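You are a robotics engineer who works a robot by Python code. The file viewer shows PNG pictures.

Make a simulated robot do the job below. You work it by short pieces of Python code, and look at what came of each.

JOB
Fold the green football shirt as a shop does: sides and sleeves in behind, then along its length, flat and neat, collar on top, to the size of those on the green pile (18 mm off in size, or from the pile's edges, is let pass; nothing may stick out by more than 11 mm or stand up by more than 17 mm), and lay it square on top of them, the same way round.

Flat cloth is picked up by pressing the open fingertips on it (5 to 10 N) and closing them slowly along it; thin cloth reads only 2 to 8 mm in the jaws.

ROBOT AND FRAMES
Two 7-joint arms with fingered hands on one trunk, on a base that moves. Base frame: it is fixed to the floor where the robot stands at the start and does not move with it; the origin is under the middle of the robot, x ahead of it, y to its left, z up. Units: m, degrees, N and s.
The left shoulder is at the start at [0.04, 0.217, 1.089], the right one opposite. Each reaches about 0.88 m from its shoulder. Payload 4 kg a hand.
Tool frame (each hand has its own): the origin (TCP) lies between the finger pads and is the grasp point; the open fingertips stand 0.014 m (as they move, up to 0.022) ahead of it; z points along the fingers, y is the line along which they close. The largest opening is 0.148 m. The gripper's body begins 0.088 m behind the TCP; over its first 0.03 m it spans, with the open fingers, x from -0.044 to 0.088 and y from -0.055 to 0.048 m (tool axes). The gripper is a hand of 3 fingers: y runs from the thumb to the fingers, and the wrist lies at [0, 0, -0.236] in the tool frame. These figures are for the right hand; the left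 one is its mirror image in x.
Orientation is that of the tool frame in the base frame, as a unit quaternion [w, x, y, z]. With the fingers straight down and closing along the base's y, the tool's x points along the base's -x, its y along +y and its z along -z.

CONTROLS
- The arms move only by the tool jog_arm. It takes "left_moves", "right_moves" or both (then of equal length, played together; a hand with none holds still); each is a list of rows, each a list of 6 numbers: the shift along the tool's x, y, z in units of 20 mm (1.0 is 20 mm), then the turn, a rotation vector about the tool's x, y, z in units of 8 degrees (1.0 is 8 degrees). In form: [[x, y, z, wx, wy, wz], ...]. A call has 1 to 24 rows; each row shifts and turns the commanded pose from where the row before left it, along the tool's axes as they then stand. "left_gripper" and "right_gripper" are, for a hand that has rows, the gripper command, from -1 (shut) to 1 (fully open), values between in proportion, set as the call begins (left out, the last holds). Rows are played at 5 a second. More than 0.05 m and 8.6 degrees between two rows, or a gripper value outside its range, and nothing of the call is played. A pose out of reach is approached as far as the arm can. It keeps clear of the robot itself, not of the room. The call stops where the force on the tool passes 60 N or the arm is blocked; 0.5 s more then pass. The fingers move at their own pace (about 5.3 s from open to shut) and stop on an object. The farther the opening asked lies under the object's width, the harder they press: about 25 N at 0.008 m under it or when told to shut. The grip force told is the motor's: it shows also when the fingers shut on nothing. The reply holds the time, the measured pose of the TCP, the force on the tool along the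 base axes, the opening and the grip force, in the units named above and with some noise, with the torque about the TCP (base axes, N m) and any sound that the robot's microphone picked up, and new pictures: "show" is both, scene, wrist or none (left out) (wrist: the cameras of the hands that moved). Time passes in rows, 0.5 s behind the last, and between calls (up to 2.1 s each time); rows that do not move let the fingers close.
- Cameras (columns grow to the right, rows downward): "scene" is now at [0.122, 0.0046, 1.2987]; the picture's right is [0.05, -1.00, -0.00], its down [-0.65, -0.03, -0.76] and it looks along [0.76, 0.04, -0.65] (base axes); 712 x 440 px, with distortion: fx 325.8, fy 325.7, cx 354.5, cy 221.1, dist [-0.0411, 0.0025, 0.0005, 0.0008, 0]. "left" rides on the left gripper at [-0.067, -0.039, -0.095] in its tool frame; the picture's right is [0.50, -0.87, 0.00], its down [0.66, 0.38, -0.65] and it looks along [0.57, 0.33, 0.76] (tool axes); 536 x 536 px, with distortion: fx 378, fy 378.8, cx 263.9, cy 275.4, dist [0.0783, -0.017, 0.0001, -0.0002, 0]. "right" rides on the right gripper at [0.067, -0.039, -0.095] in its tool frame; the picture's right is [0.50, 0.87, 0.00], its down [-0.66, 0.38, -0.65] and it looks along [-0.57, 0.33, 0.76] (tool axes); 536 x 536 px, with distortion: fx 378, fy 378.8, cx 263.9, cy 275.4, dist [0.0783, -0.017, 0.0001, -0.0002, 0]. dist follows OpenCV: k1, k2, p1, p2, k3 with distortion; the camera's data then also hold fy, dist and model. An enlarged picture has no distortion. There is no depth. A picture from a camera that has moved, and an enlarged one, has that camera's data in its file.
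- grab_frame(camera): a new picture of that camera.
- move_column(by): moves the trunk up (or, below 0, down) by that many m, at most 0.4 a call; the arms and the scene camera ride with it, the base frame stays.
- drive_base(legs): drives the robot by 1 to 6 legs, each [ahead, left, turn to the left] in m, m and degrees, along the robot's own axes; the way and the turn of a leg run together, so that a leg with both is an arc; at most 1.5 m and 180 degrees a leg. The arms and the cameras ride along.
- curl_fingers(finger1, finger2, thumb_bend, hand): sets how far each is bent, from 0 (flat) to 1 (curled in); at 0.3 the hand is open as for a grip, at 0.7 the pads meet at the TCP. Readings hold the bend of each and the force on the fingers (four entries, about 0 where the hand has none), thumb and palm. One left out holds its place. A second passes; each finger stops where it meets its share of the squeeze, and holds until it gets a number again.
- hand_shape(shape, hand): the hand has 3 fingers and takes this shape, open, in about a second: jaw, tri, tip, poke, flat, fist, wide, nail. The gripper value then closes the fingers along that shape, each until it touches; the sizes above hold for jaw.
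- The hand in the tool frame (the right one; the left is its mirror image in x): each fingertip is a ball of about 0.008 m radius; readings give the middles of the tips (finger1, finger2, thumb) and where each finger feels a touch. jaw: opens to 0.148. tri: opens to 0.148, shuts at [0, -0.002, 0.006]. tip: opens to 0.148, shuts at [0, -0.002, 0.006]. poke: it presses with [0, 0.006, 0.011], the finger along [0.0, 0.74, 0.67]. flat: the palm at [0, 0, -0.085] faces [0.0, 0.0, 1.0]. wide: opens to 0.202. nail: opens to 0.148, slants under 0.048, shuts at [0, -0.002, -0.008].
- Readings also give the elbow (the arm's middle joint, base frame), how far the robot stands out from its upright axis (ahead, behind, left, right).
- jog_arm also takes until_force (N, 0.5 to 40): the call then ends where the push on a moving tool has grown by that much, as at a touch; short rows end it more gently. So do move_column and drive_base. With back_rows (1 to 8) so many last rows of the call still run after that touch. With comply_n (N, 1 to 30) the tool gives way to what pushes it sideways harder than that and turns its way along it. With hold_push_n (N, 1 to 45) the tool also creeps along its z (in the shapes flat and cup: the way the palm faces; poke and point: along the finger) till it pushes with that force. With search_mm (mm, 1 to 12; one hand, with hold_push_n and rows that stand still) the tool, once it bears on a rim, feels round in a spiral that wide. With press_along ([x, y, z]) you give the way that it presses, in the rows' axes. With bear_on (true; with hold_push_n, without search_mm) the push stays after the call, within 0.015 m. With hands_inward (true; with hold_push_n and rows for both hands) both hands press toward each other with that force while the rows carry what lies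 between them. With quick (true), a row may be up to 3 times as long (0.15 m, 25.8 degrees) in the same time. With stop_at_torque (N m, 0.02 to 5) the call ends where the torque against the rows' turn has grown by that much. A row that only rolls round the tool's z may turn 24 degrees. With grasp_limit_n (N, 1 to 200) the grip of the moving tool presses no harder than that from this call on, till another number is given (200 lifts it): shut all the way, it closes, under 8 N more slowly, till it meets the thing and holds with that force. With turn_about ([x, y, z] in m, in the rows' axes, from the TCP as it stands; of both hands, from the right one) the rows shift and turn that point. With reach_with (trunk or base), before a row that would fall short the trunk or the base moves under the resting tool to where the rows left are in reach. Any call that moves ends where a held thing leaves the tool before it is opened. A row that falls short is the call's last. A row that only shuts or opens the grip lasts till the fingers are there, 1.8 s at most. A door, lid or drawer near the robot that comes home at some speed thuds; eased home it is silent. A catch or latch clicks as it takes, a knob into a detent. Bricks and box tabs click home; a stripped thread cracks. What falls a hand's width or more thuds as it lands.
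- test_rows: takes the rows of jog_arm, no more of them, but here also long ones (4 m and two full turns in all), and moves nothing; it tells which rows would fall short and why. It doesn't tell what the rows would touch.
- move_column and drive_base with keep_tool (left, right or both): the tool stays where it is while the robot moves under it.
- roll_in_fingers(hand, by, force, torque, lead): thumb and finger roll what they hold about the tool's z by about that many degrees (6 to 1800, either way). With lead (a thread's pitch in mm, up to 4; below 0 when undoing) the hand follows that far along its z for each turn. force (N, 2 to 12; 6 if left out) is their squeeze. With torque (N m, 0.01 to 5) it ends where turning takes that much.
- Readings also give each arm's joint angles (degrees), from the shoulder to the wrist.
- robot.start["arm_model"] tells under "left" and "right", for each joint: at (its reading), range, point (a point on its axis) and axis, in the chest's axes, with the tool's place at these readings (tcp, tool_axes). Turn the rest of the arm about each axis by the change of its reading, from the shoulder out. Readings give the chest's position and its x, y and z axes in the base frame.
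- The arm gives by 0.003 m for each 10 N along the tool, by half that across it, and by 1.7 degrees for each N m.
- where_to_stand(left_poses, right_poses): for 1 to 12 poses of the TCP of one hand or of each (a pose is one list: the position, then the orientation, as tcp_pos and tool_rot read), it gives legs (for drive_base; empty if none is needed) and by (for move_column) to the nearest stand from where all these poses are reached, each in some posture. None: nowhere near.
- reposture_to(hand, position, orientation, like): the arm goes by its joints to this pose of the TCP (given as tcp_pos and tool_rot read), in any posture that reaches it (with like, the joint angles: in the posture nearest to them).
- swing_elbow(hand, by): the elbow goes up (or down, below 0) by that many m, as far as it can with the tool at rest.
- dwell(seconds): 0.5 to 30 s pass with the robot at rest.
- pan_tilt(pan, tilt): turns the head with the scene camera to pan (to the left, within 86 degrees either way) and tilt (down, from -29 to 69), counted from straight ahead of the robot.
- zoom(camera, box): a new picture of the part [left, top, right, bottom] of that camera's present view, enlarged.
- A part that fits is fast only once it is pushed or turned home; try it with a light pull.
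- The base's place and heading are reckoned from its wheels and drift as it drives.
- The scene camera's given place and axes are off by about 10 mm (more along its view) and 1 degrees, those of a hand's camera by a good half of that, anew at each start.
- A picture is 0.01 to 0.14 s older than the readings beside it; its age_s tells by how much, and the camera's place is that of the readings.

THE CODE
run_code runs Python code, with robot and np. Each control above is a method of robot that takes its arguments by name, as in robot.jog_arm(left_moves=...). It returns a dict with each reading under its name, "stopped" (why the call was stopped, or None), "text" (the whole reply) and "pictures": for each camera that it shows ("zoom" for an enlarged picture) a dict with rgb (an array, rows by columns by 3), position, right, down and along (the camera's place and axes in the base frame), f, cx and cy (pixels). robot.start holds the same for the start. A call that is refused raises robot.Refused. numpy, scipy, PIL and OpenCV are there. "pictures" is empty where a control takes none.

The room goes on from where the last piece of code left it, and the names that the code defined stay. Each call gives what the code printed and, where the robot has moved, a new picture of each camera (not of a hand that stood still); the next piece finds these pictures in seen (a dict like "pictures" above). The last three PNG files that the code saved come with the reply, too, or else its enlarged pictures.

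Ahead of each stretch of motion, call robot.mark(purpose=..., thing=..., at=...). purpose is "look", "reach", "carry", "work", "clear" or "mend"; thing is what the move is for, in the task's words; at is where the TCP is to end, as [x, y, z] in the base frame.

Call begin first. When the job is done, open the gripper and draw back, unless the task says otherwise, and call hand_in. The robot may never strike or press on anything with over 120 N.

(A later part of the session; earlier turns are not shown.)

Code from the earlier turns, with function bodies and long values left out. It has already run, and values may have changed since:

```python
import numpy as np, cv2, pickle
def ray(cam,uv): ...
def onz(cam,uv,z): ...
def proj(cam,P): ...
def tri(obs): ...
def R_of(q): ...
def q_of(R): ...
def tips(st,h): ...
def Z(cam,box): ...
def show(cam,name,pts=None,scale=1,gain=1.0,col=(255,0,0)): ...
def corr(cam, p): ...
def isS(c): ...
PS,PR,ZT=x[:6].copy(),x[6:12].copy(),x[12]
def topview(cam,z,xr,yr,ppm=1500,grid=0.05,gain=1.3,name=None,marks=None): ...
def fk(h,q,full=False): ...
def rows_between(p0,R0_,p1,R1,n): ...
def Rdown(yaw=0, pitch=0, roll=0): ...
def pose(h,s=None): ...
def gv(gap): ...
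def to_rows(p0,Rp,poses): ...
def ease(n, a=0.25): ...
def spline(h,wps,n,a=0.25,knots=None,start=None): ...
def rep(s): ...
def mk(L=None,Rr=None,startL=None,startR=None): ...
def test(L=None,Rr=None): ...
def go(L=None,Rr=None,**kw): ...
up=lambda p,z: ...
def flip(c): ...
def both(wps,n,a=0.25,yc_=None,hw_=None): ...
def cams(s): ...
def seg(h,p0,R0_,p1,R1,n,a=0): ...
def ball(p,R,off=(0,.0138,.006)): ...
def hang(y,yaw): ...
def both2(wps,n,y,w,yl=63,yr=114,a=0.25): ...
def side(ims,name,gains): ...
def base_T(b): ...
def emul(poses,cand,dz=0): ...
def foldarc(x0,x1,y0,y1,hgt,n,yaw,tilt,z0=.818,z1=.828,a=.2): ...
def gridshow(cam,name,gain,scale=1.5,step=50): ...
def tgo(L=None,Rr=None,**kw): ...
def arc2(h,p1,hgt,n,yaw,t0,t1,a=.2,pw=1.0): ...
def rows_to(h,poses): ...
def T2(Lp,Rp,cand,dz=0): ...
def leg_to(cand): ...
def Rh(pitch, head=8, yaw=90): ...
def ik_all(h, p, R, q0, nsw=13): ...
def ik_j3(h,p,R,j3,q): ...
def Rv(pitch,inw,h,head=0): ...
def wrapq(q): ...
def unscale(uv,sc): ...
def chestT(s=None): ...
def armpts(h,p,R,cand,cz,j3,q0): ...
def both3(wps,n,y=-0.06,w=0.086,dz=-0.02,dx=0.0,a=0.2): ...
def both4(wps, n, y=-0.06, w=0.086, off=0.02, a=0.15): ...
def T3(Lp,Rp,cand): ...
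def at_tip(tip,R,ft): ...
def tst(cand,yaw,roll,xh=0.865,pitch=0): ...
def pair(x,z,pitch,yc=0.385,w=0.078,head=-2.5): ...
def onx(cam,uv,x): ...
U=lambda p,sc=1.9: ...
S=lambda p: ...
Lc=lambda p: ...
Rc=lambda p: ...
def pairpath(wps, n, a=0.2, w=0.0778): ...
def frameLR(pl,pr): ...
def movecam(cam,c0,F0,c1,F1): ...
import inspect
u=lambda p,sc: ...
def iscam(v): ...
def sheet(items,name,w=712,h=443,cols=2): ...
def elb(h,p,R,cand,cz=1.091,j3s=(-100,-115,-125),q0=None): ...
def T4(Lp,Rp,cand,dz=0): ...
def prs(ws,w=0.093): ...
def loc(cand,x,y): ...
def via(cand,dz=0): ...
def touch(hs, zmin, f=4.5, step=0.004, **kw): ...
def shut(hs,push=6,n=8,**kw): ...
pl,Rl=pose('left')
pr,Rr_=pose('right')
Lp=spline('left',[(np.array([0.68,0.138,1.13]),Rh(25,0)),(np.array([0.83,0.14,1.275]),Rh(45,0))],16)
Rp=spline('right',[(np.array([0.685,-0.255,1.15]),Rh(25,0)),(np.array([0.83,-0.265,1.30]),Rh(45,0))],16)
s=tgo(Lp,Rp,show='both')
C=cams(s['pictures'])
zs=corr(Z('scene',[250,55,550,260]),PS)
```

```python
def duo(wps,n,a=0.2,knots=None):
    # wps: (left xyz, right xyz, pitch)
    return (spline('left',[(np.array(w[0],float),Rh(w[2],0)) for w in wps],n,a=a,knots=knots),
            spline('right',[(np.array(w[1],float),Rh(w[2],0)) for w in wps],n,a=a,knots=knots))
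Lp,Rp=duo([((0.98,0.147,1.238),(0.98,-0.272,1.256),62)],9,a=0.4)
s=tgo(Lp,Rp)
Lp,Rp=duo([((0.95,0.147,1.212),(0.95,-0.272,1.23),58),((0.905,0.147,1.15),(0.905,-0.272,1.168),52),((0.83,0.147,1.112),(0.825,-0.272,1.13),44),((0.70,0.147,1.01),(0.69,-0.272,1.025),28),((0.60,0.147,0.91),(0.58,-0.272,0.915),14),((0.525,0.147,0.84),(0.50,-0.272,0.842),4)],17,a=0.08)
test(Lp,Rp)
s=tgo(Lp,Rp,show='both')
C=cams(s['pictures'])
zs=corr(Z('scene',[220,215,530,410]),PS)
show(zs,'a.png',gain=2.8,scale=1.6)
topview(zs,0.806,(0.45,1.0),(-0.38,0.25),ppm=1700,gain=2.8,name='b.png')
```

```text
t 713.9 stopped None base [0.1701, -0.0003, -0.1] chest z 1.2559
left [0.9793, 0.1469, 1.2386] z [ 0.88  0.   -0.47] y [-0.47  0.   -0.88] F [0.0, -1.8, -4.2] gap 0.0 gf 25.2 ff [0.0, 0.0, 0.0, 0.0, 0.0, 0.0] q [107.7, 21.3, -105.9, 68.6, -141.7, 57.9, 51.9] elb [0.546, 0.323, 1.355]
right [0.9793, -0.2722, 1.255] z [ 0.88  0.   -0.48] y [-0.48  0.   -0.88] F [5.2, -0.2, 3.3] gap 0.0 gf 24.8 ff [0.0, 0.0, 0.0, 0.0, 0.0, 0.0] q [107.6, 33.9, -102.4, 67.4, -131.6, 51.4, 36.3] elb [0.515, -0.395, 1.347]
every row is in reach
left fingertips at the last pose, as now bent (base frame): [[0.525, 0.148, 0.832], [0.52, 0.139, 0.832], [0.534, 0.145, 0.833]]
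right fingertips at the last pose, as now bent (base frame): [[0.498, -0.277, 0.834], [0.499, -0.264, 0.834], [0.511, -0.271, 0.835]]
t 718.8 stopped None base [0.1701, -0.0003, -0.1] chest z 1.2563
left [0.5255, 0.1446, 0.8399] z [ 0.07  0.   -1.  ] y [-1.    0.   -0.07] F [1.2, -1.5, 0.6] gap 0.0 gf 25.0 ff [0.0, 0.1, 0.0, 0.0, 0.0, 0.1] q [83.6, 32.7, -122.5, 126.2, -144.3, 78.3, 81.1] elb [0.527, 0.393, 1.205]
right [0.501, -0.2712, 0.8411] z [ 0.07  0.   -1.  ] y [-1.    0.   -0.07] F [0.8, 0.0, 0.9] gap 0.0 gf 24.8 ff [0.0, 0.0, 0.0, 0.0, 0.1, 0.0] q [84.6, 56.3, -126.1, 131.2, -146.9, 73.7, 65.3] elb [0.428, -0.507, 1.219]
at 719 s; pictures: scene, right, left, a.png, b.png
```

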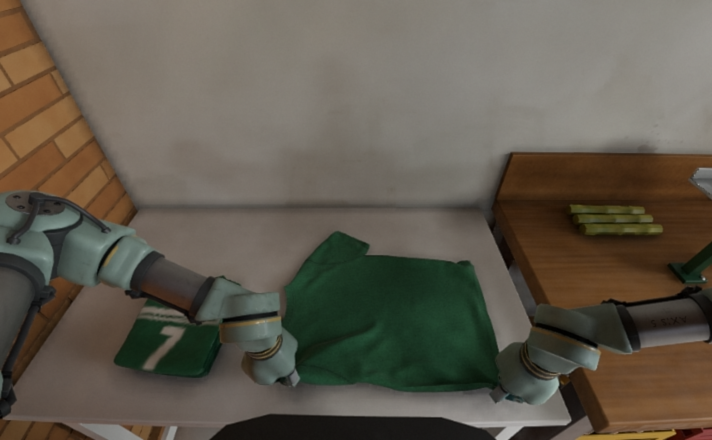

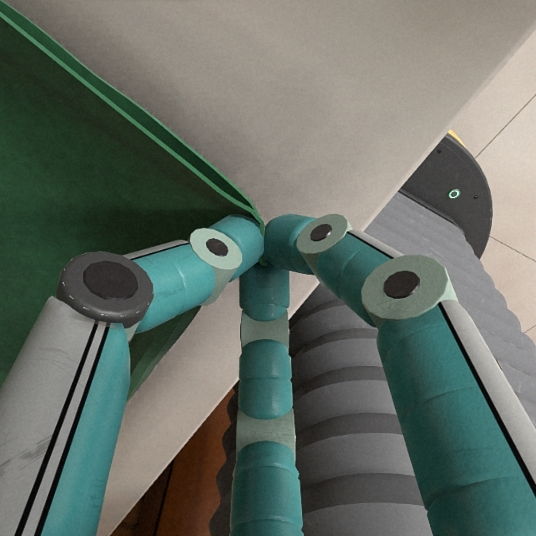

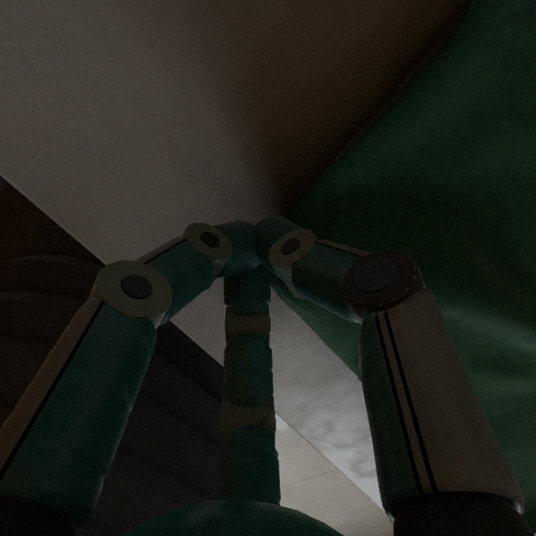

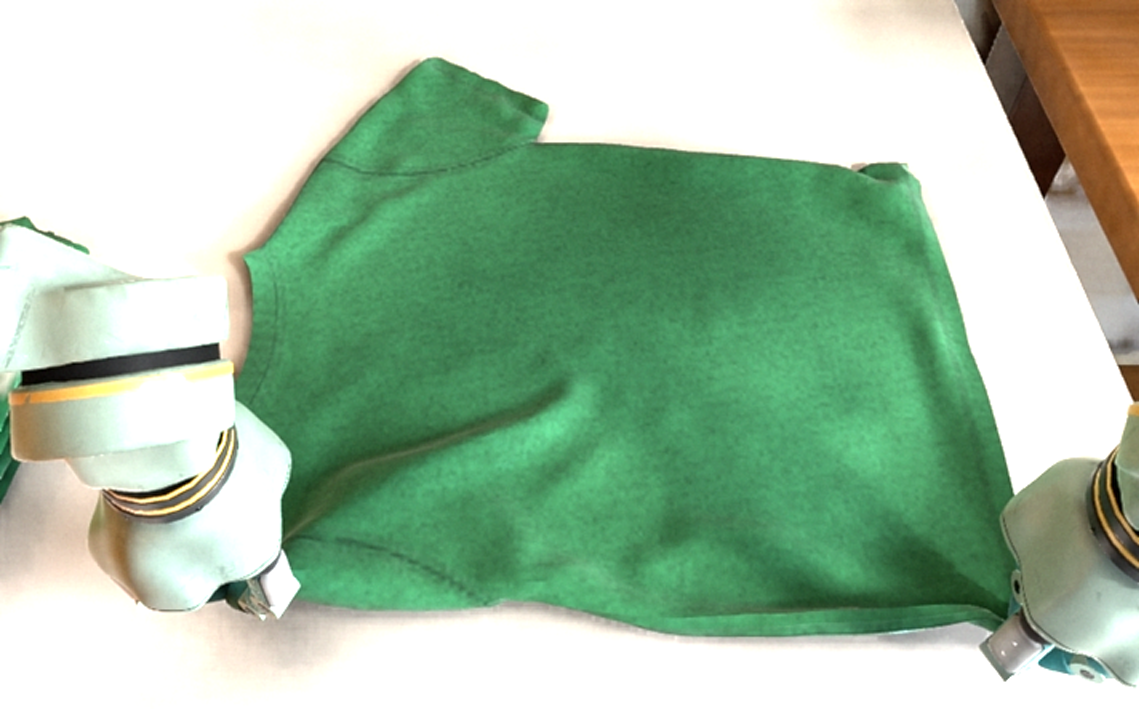

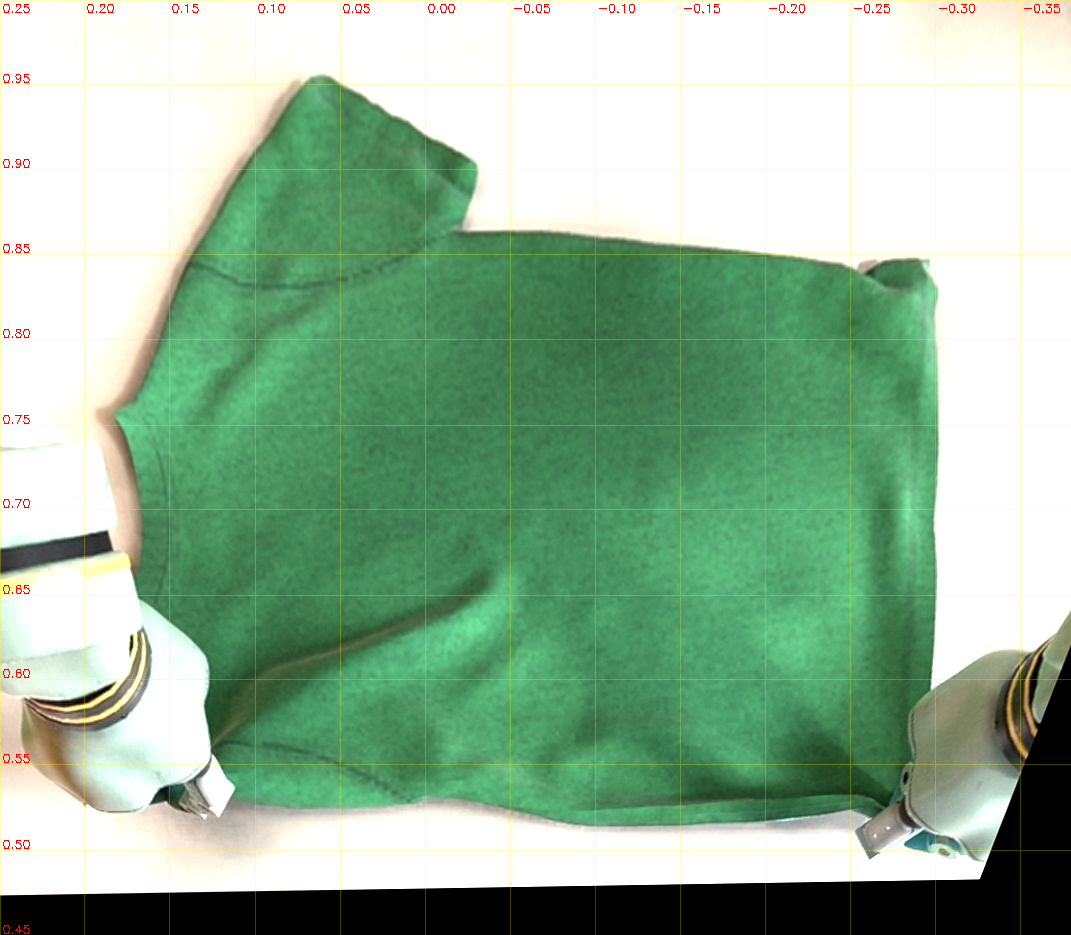

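```python
robot.mark(purpose='work',thing='fold the near side of the green shirt in behind',at=[0.645,0.145,0.83])
Lp,Rp=duo([((0.527,0.146,0.878),(0.52,-0.272,0.875),3),((0.548,0.146,0.918),(0.542,-0.272,0.91),0),((0.577,0.146,0.955),(0.566,-0.272,0.94),-4)],8,a=0.25)
s=tgo(Lp,Rp,show='both')
C=cams(s['pictures'])
zs=corr(Z('scene',[220,215,530,410]),PS)
show(zs,'a.png',gain=2.8,scale=1.6,pts=np.r_[tips(s,'left'),tips(s,'right')])
topview(zs,0.806,(0.45,1.0),(-0.38,0.25),ppm=1700,gain=2.8,name='b.png')
```

```text
t 721.2 stopped None base [0.1701, -0.0003, -0.1] chest z 1.2546
left [0.577, 0.1459, 0.9547] z [-0.07  0.   -1.  ] y [-1.   -0.    0.07] F [0.7, -1.5, 0.3] gap 0.0 gf 25.2 ff [0.1, 0.1, 0.0, 0.1, 0.1, 0.0] q [99.1, 34.1, -115.0, 117.8, -112.2, 82.4, 57.5] elb [0.525, 0.399, 1.293]
right [0.5655, -0.2715, 0.9402] z [-0.06  0.   -1.  ] y [-1.    0.    0.06] F [-0.2, 0.3, -0.1] gap 0.0 gf 24.9 ff [0.0, 0.0, 0.1, 0.0, 0.0, 0.0] q [101.4, 53.1, -121.4, 120.4, -115.4, 81.5, 41.9] elb [0.446, -0.493, 1.287]
at 721 s; pictures: scene, right, left, a.png, b.png
```

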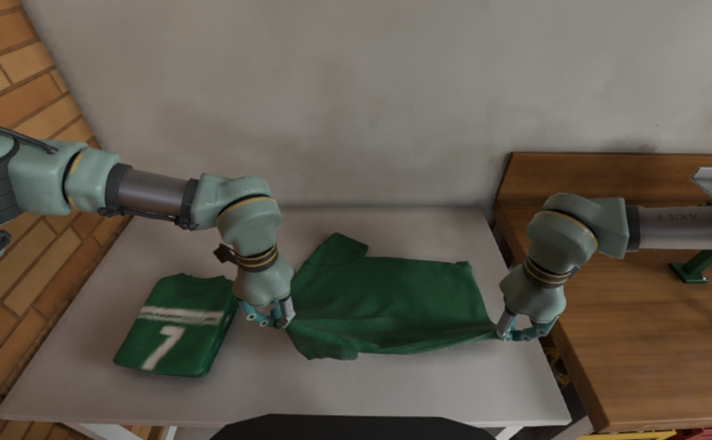

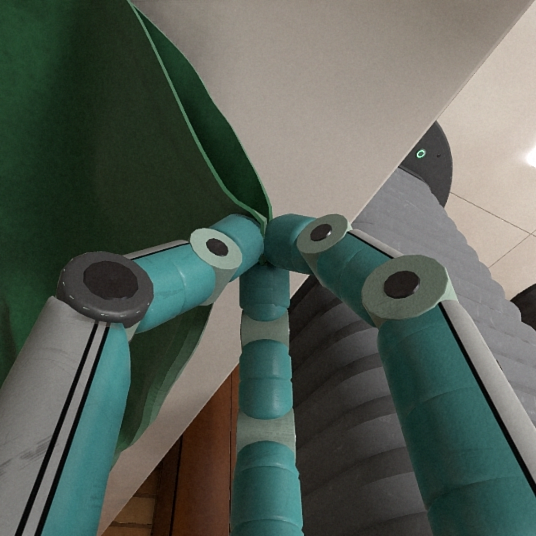

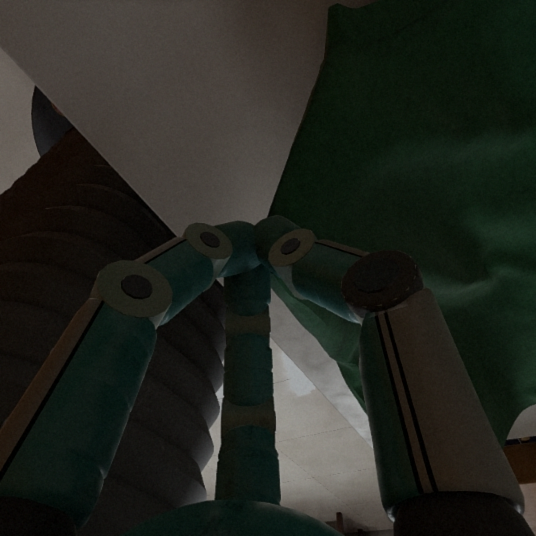

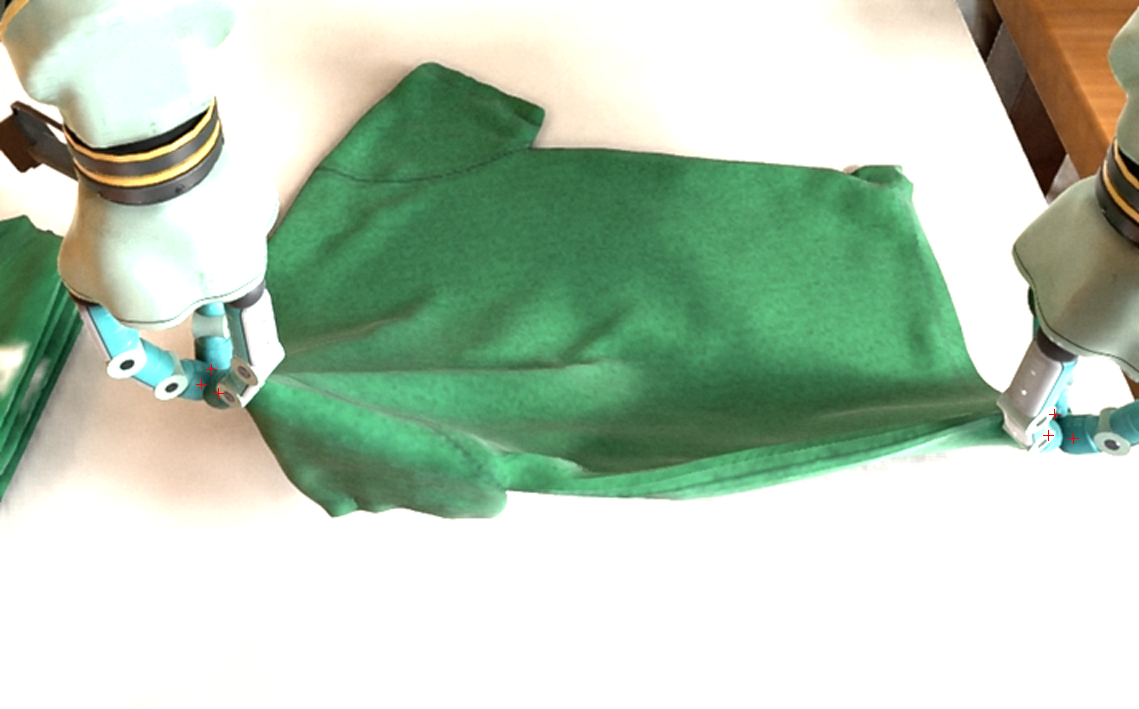

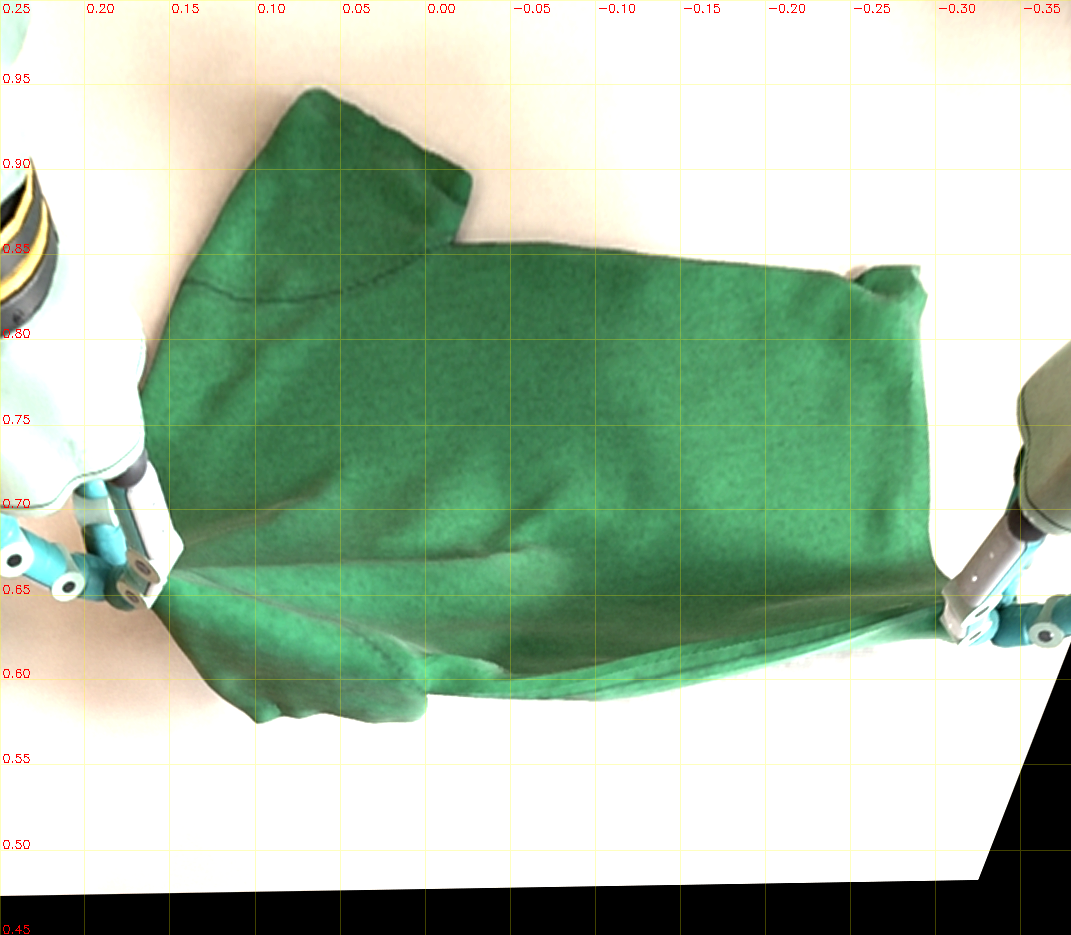

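```python
Lp,Rp=duo([((0.530,0.151,0.955),(0.536,-0.278,0.94),-4)],5,a=0.3)
s=tgo(Lp,Rp,show='both')
C=cams(s['pictures'])
zs=corr(Z('scene',[220,215,530,410]),PS)
show(zs,'a.png',gain=2.8,scale=1.6)
topview(zs,0.806,(0.45,1.0),(-0.38,0.25),ppm=1700,gain=2.8,name='b.png')
```

```text
t 723.0 stopped None base [0.1701, -0.0003, -0.1] chest z 1.2547
left [0.5302, 0.1515, 0.9547] z [-0.07  0.   -1.  ] y [-1.   -0.    0.07] F [1.3, -1.3, 0.8] gap 0.0 gf 24.8 ff [0.0, 0.1, 0.1, 0.0, 0.0, 0.0] q [98.7, 36.6, -115.0, 128.1, -116.8, 83.1, 66.0] elb [0.517, 0.413, 1.29]
right [0.5364, -0.2783, 0.9396] z [-0.07  0.   -1.  ] y [-1.   -0.    0.07] F [0.1, 0.7, -0.3] gap 0.0 gf 25.3 ff [0.1, 0.1, 0.0, 0.1, 0.0, 0.0] q [101.7, 56.4, -122.2, 125.8, -117.8, 82.3, 44.0] elb [0.43, -0.506, 1.285]
at 723 s; pictures: scene, right, left, a.png, b.png
```

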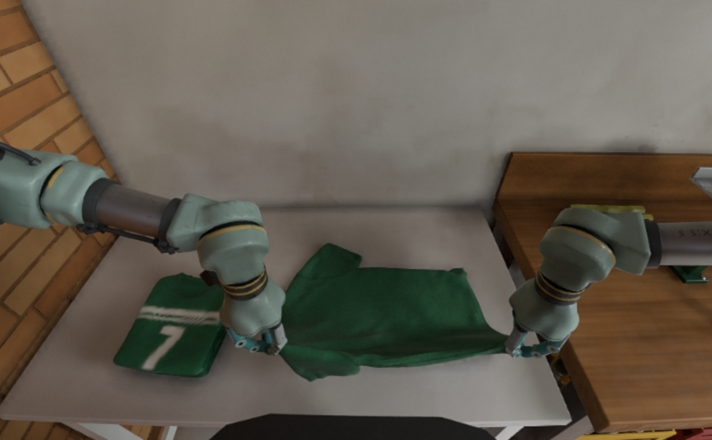

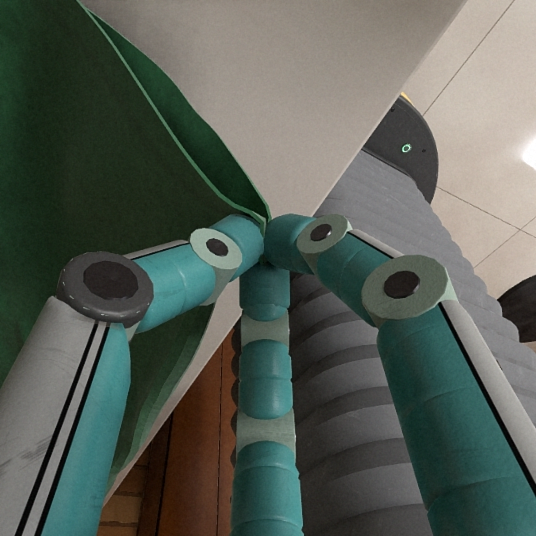

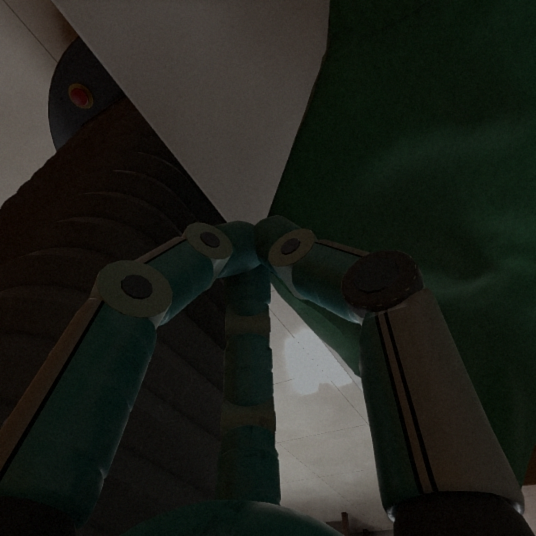

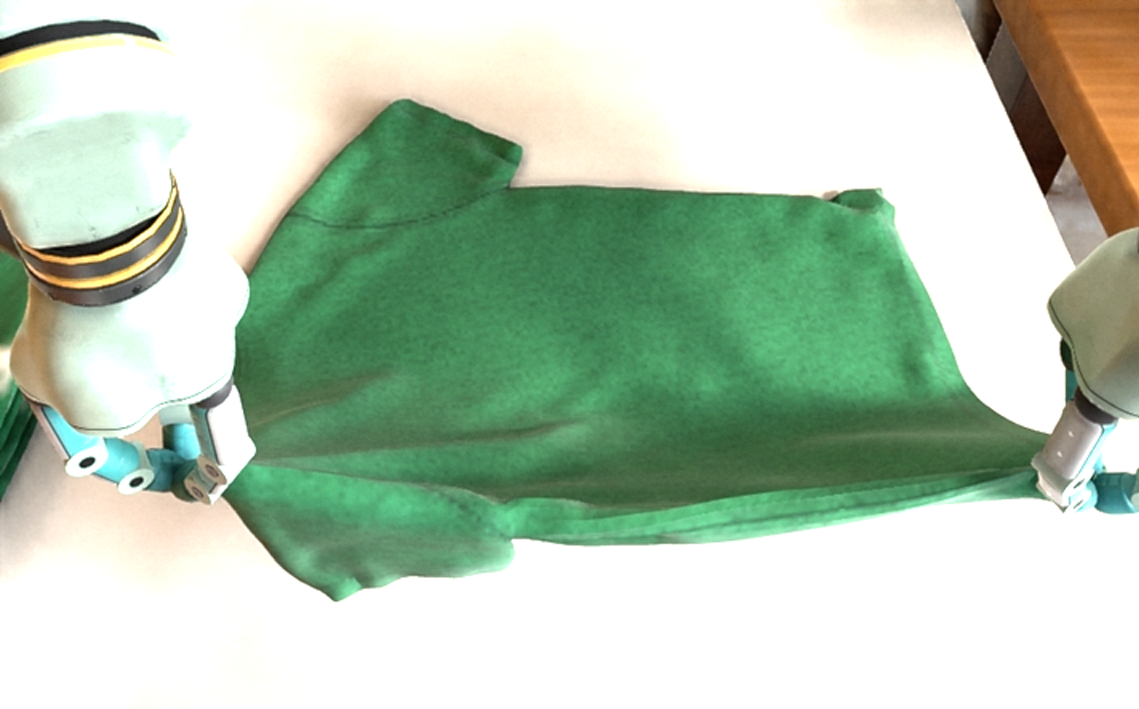

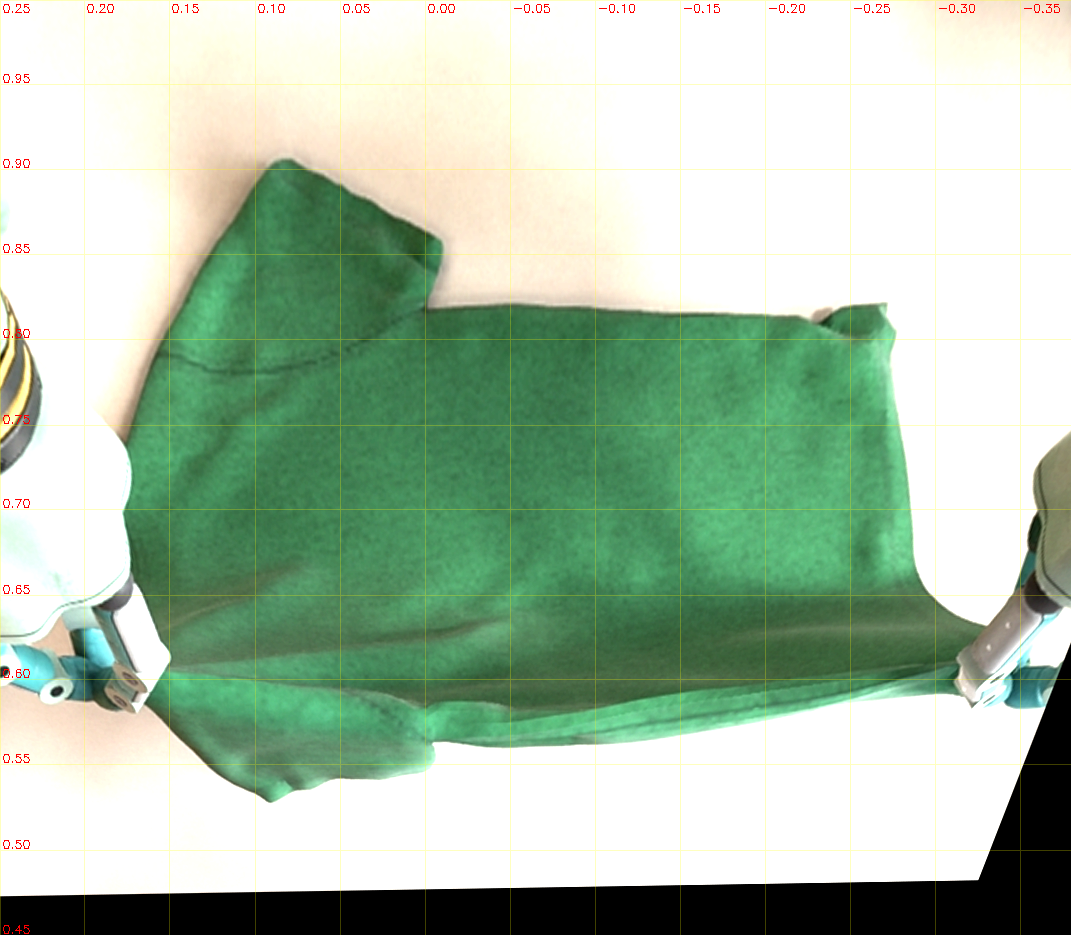

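```python
Lp,Rp=duo([((0.56,0.153,0.915),(0.56,-0.276,0.905),-9),((0.597,0.156,0.868),(0.597,-0.274,0.865),-15),((0.615,0.157,0.835),(0.615,-0.273,0.833),-20)],10,a=0.25)
s=tgo(Lp,Rp,show='both')
C=cams(s['pictures'])
zs=corr(Z('scene',[220,225,530,420]),PS)
show(zs,'a.png',gain=2.8,scale=1.6)
topview(zs,0.808,(0.45,0.95),(-0.35,0.25),ppm=1800,gain=2.8,name='b.png')
```

```text
t 726.4 stopped None base [0.1701, -0.0003, -0.1] chest z 1.2547
left [0.6149, 0.1561, 0.835] z [-0.34 -0.01 -0.94] y [-0.94  0.    0.34] F [0.8, -0.7, 1.7] gap 0.0 gf 24.9 ff [0.0, 0.0, 0.0, 0.0, 0.0, 0.0] q [83.2, 25.6, -117.1, 83.5, -98.8, 83.4, 28.4] elb [0.546, 0.351, 1.202]
right [0.615, -0.2737, 0.8337] z [-0.34 -0.   -0.94] y [-0.94  0.    0.34] F [-2.0, 0.2, -0.1] gap 0.0 gf 25.1 ff [0.0, 0.0, 0.0, 0.0, 0.1, 0.0] q [85.2, 37.8, -120.9, 83.4, -99.2, 83.4, 15.8] elb [0.51, -0.42, 1.215]
at 726 s; pictures: scene, right, left, a.png, b.png
```

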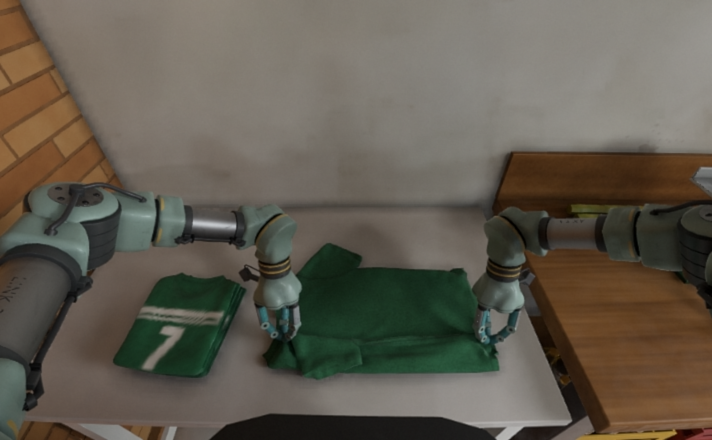

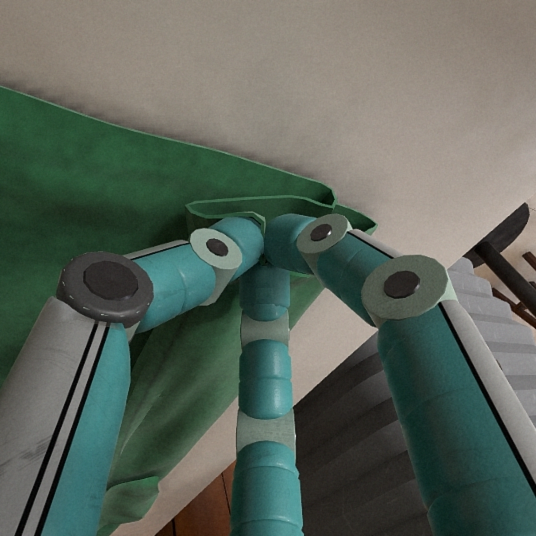

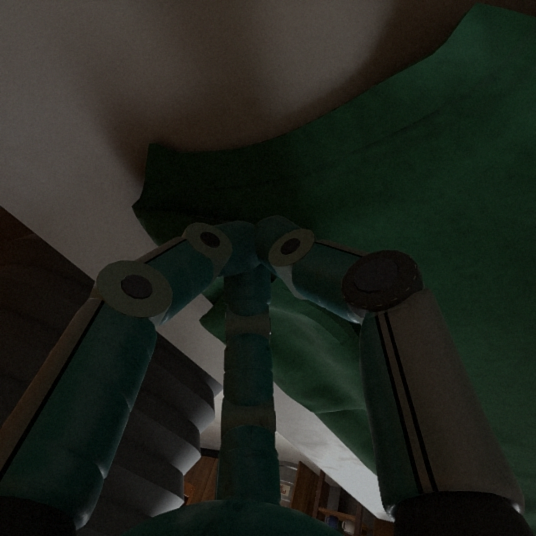

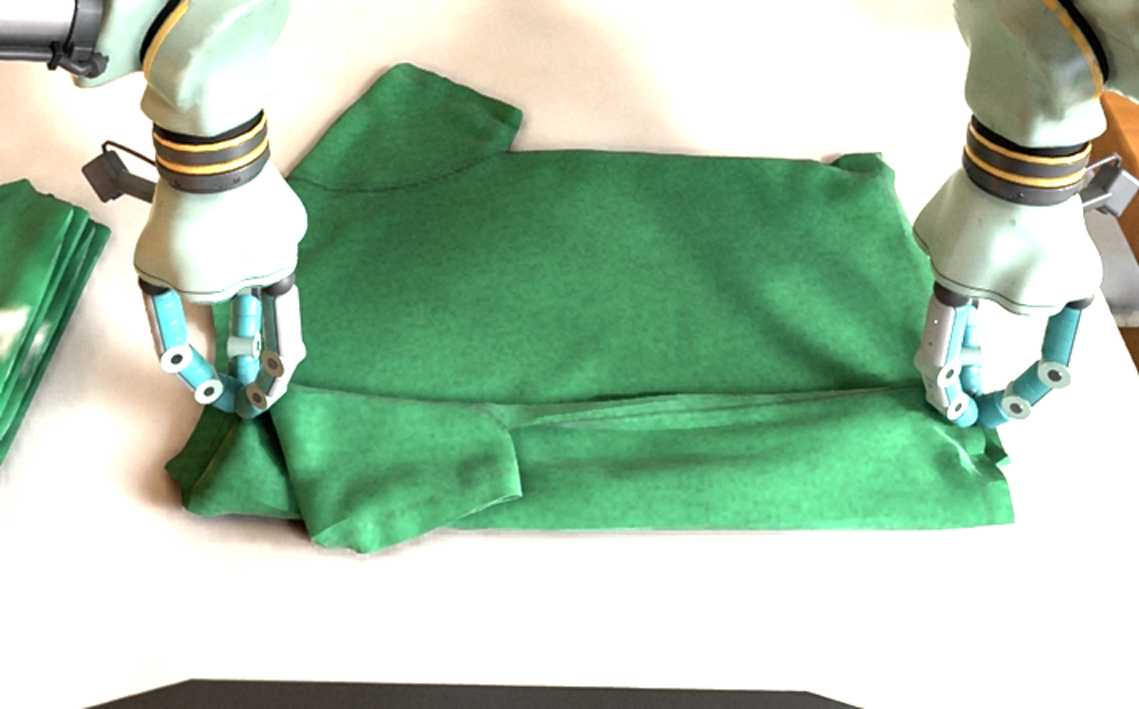

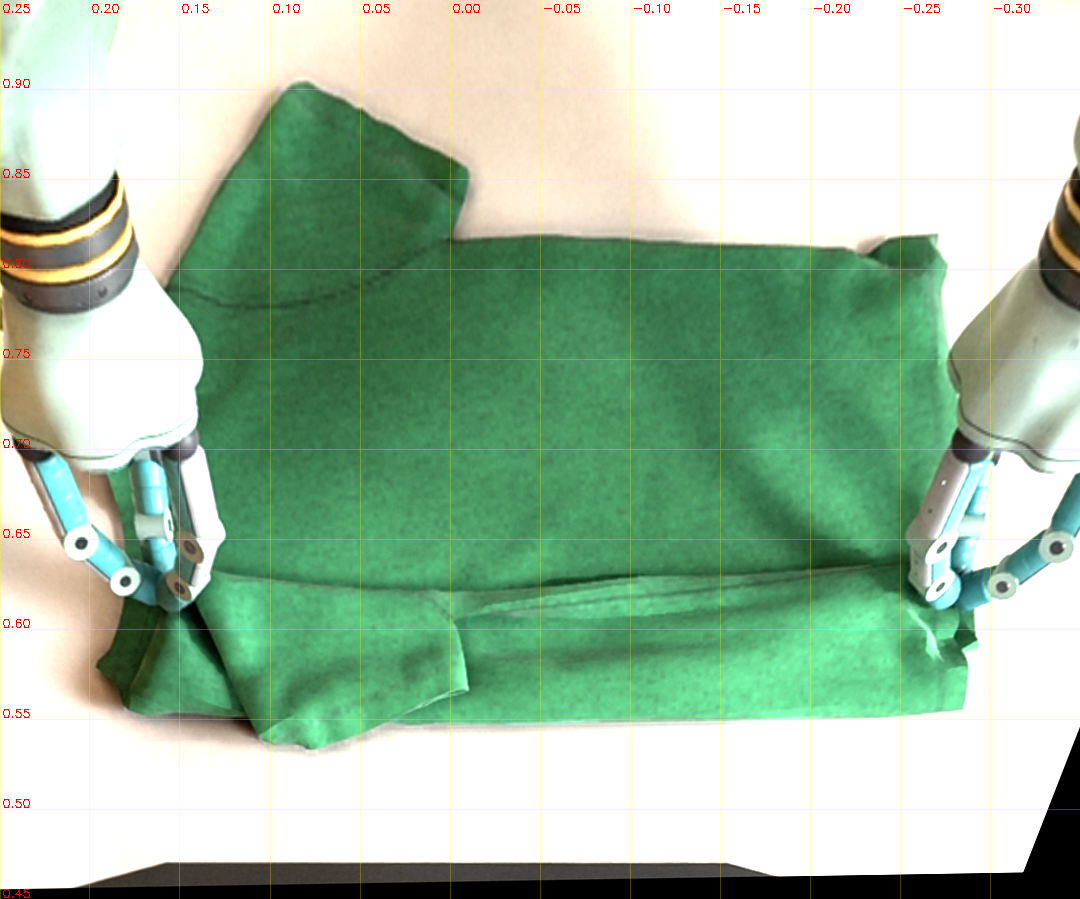

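```python
Lp,Rp=duo([((0.600,0.157,0.831),(0.606,-0.273,0.83),-22)],3,a=0)
s=tgo(Lp,Rp)
pl,Rl=pose('left');pr,Rr_=pose('right')
robot.mark(purpose='clear',thing='near side of the green shirt',at=[0.66,0.13,0.94])
Lp=[(pl,Rl)]*3+spline('left',[(pl+[0.012,0,0.025],Rl),(np.array([0.65,0.15,0.95]),Rh(-5,0))],8,a=0.3)
Rp=[(pr,Rr_)]*3+spline('right',[(pr+[0.012,0,0.025],Rr_),(np.array([0.69,-0.275,0.95]),Rh(-5,0))],8,a=0.3)
s=tgo(Lp,Rp,left_gripper=gv(0.025),right_gripper=gv(0.025),show='both')
C=cams(s['pictures'])
zs=corr(Z('scene',[220,225,530,420]),PS)
show(zs,'a.png',gain=2.8,scale=1.6)
topview(zs,0.808,(0.45,0.95),(-0.35,0.25),ppm=1800,gain=2.8,name='b.png')
```

```text
t 727.4 stopped None base [0.1701, -0.0003, -0.1] chest z 1.2547
left [0.5999, 0.1572, 0.8305] z [-0.37  0.   -0.93] y [-0.93 -0.    0.37] F [1.4, -0.5, 1.2] gap 0.0 gf 24.9 ff [0.0, 0.0, 0.0, 0.1, 0.0, 0.0] q [82.6, 25.8, -117.6, 84.7, -98.6, 83.9, 29.1] elb [0.545, 0.352, 1.198]
right [0.6064, -0.2734, 0.8295] z [-0.37  0.   -0.93] y [-0.93  0.    0.37] F [-0.9, 0.3, -0.7] gap 0.0 gf 25.0 ff [0.0, 0.0, 0.1, 0.0, 0.0, 0.0] q [84.5, 37.6, -121.2, 83.1, -98.5, 84.2, 15.0] elb [0.51, -0.419, 1.211]
t 730.8 stopped None base [0.1701, -0.0003, -0.1] chest z 1.2532
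left [0.6501, 0.1503, 0.9503] z [-0.09 -0.   -1.  ] y [-1.   -0.    0.09] F [0.3, -1.5, 0.4] gap 0.0257 gf 0.1 ff [0.1, 0.0, 0.0, 0.1, 0.0, 0.0] q [98.6, 30.3, -115.5, 99.6, -104.7, 82.8, 41.4] elb [0.537, 0.377, 1.29]
right [0.6909, -0.2744, 0.95] z [-0.09 -0.   -1.  ] y [-1.    0.    0.09] F [-0.8, 0.3, 0.4] gap 0.0238 gf 0.0 ff [0.0, 0.1, 0.0, 0.0, 0.0, 0.0] q [100.0, 40.3, -119.6, 88.5, -101.9, 84.5, 18.7] elb [0.502, -0.432, 1.291]
at 731 s; pictures: scene, right, left, a.png, b.png
```

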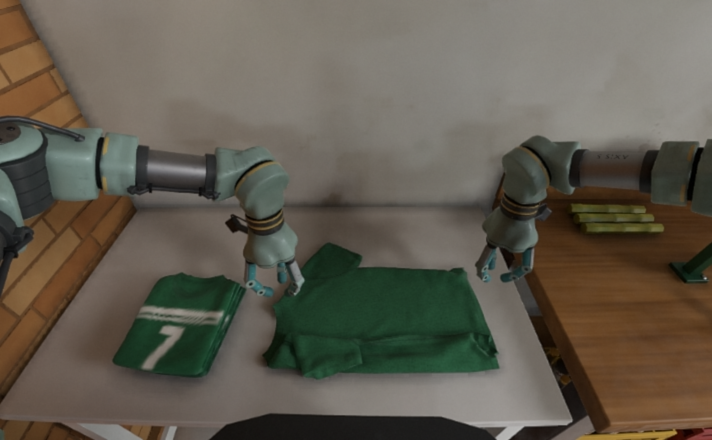

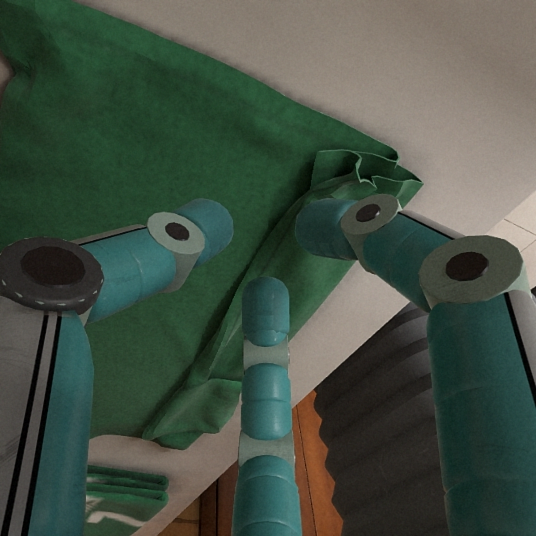

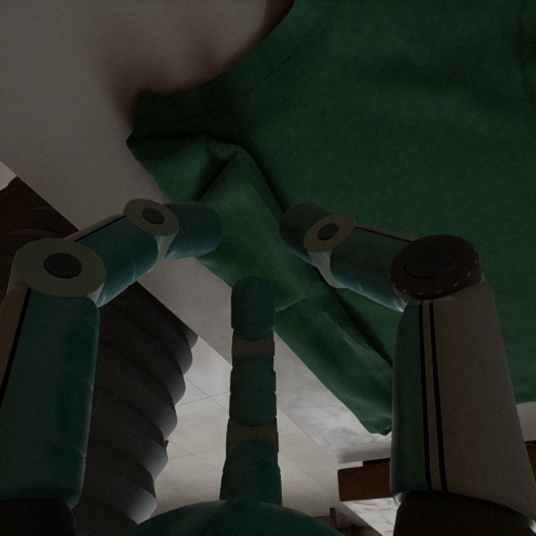

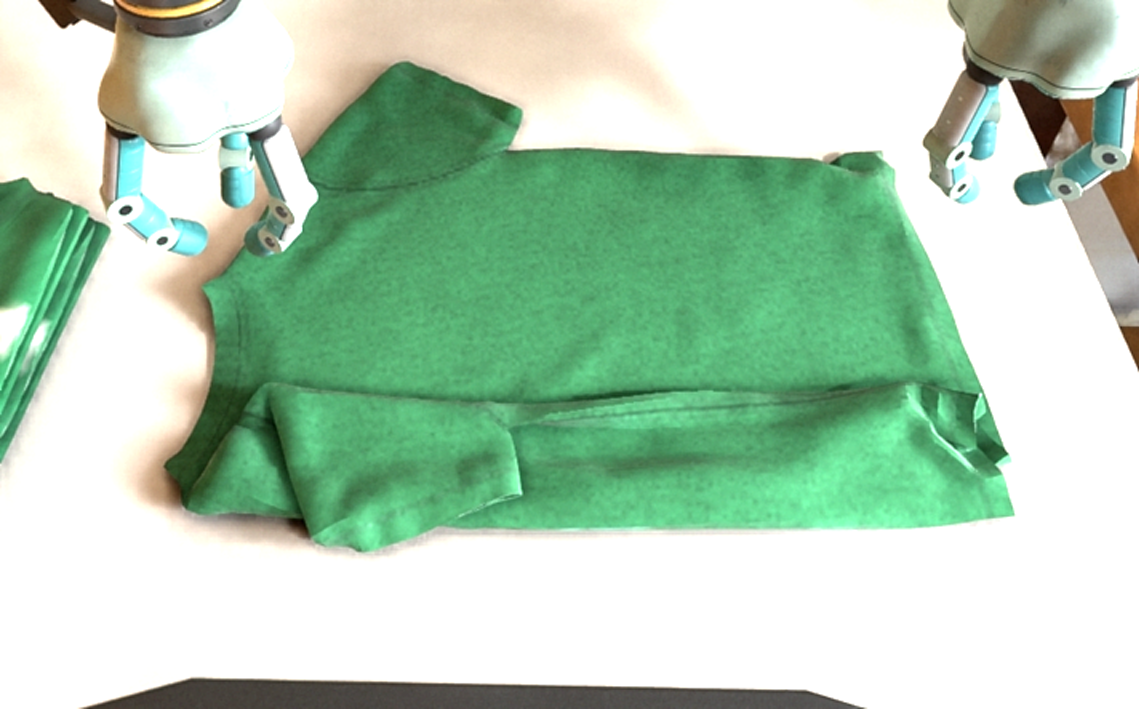

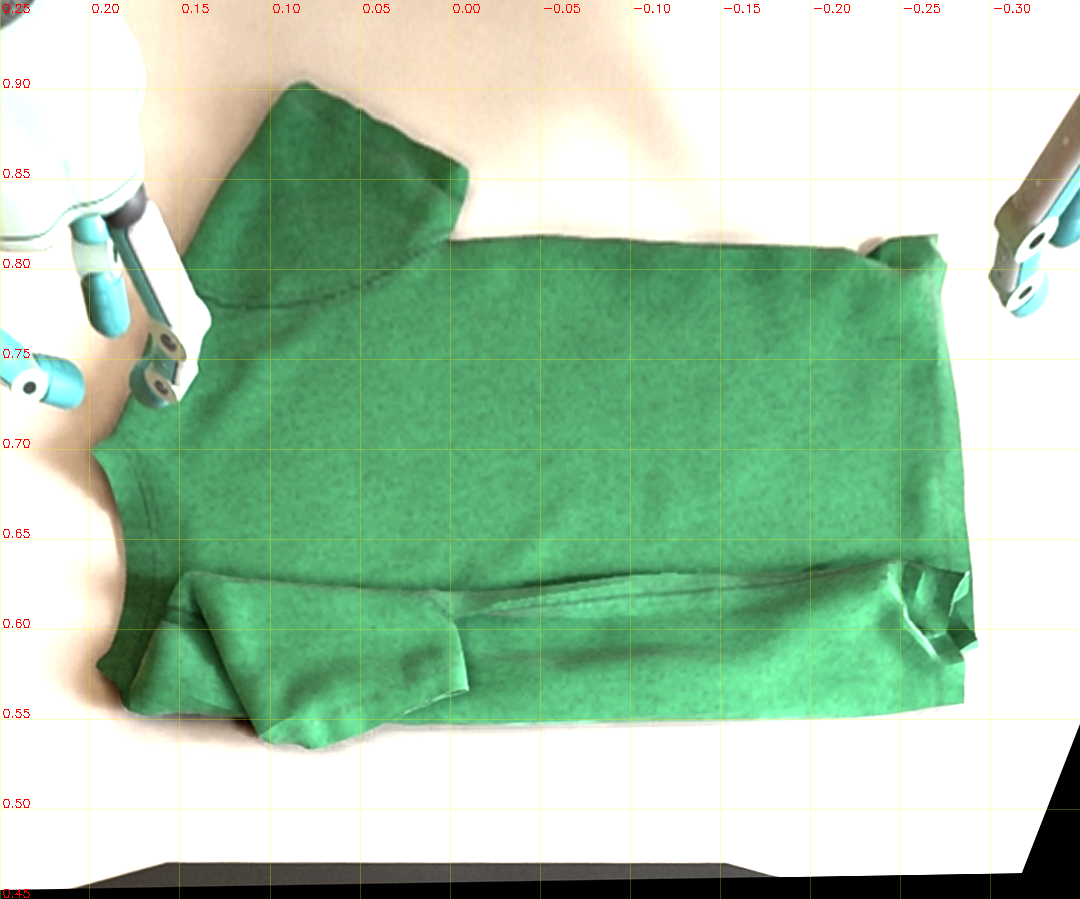

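```python
za=corr(Z('scene',[260,325,370,392]),PS)
zb=corr(Z('right',[290,120,440,250]),PR)
zc_=corr(Z('scene',[440,320,515,380]),PS)
show(za,'a.png',gain=3.2,scale=1.5);show(zb,'b.png',gain=2.6,scale=1.5);show(zc_,'c.png',gain=3.2,scale=1.3)
```

```text
at 731 s; pictures: a.png, b.png, c.png
```

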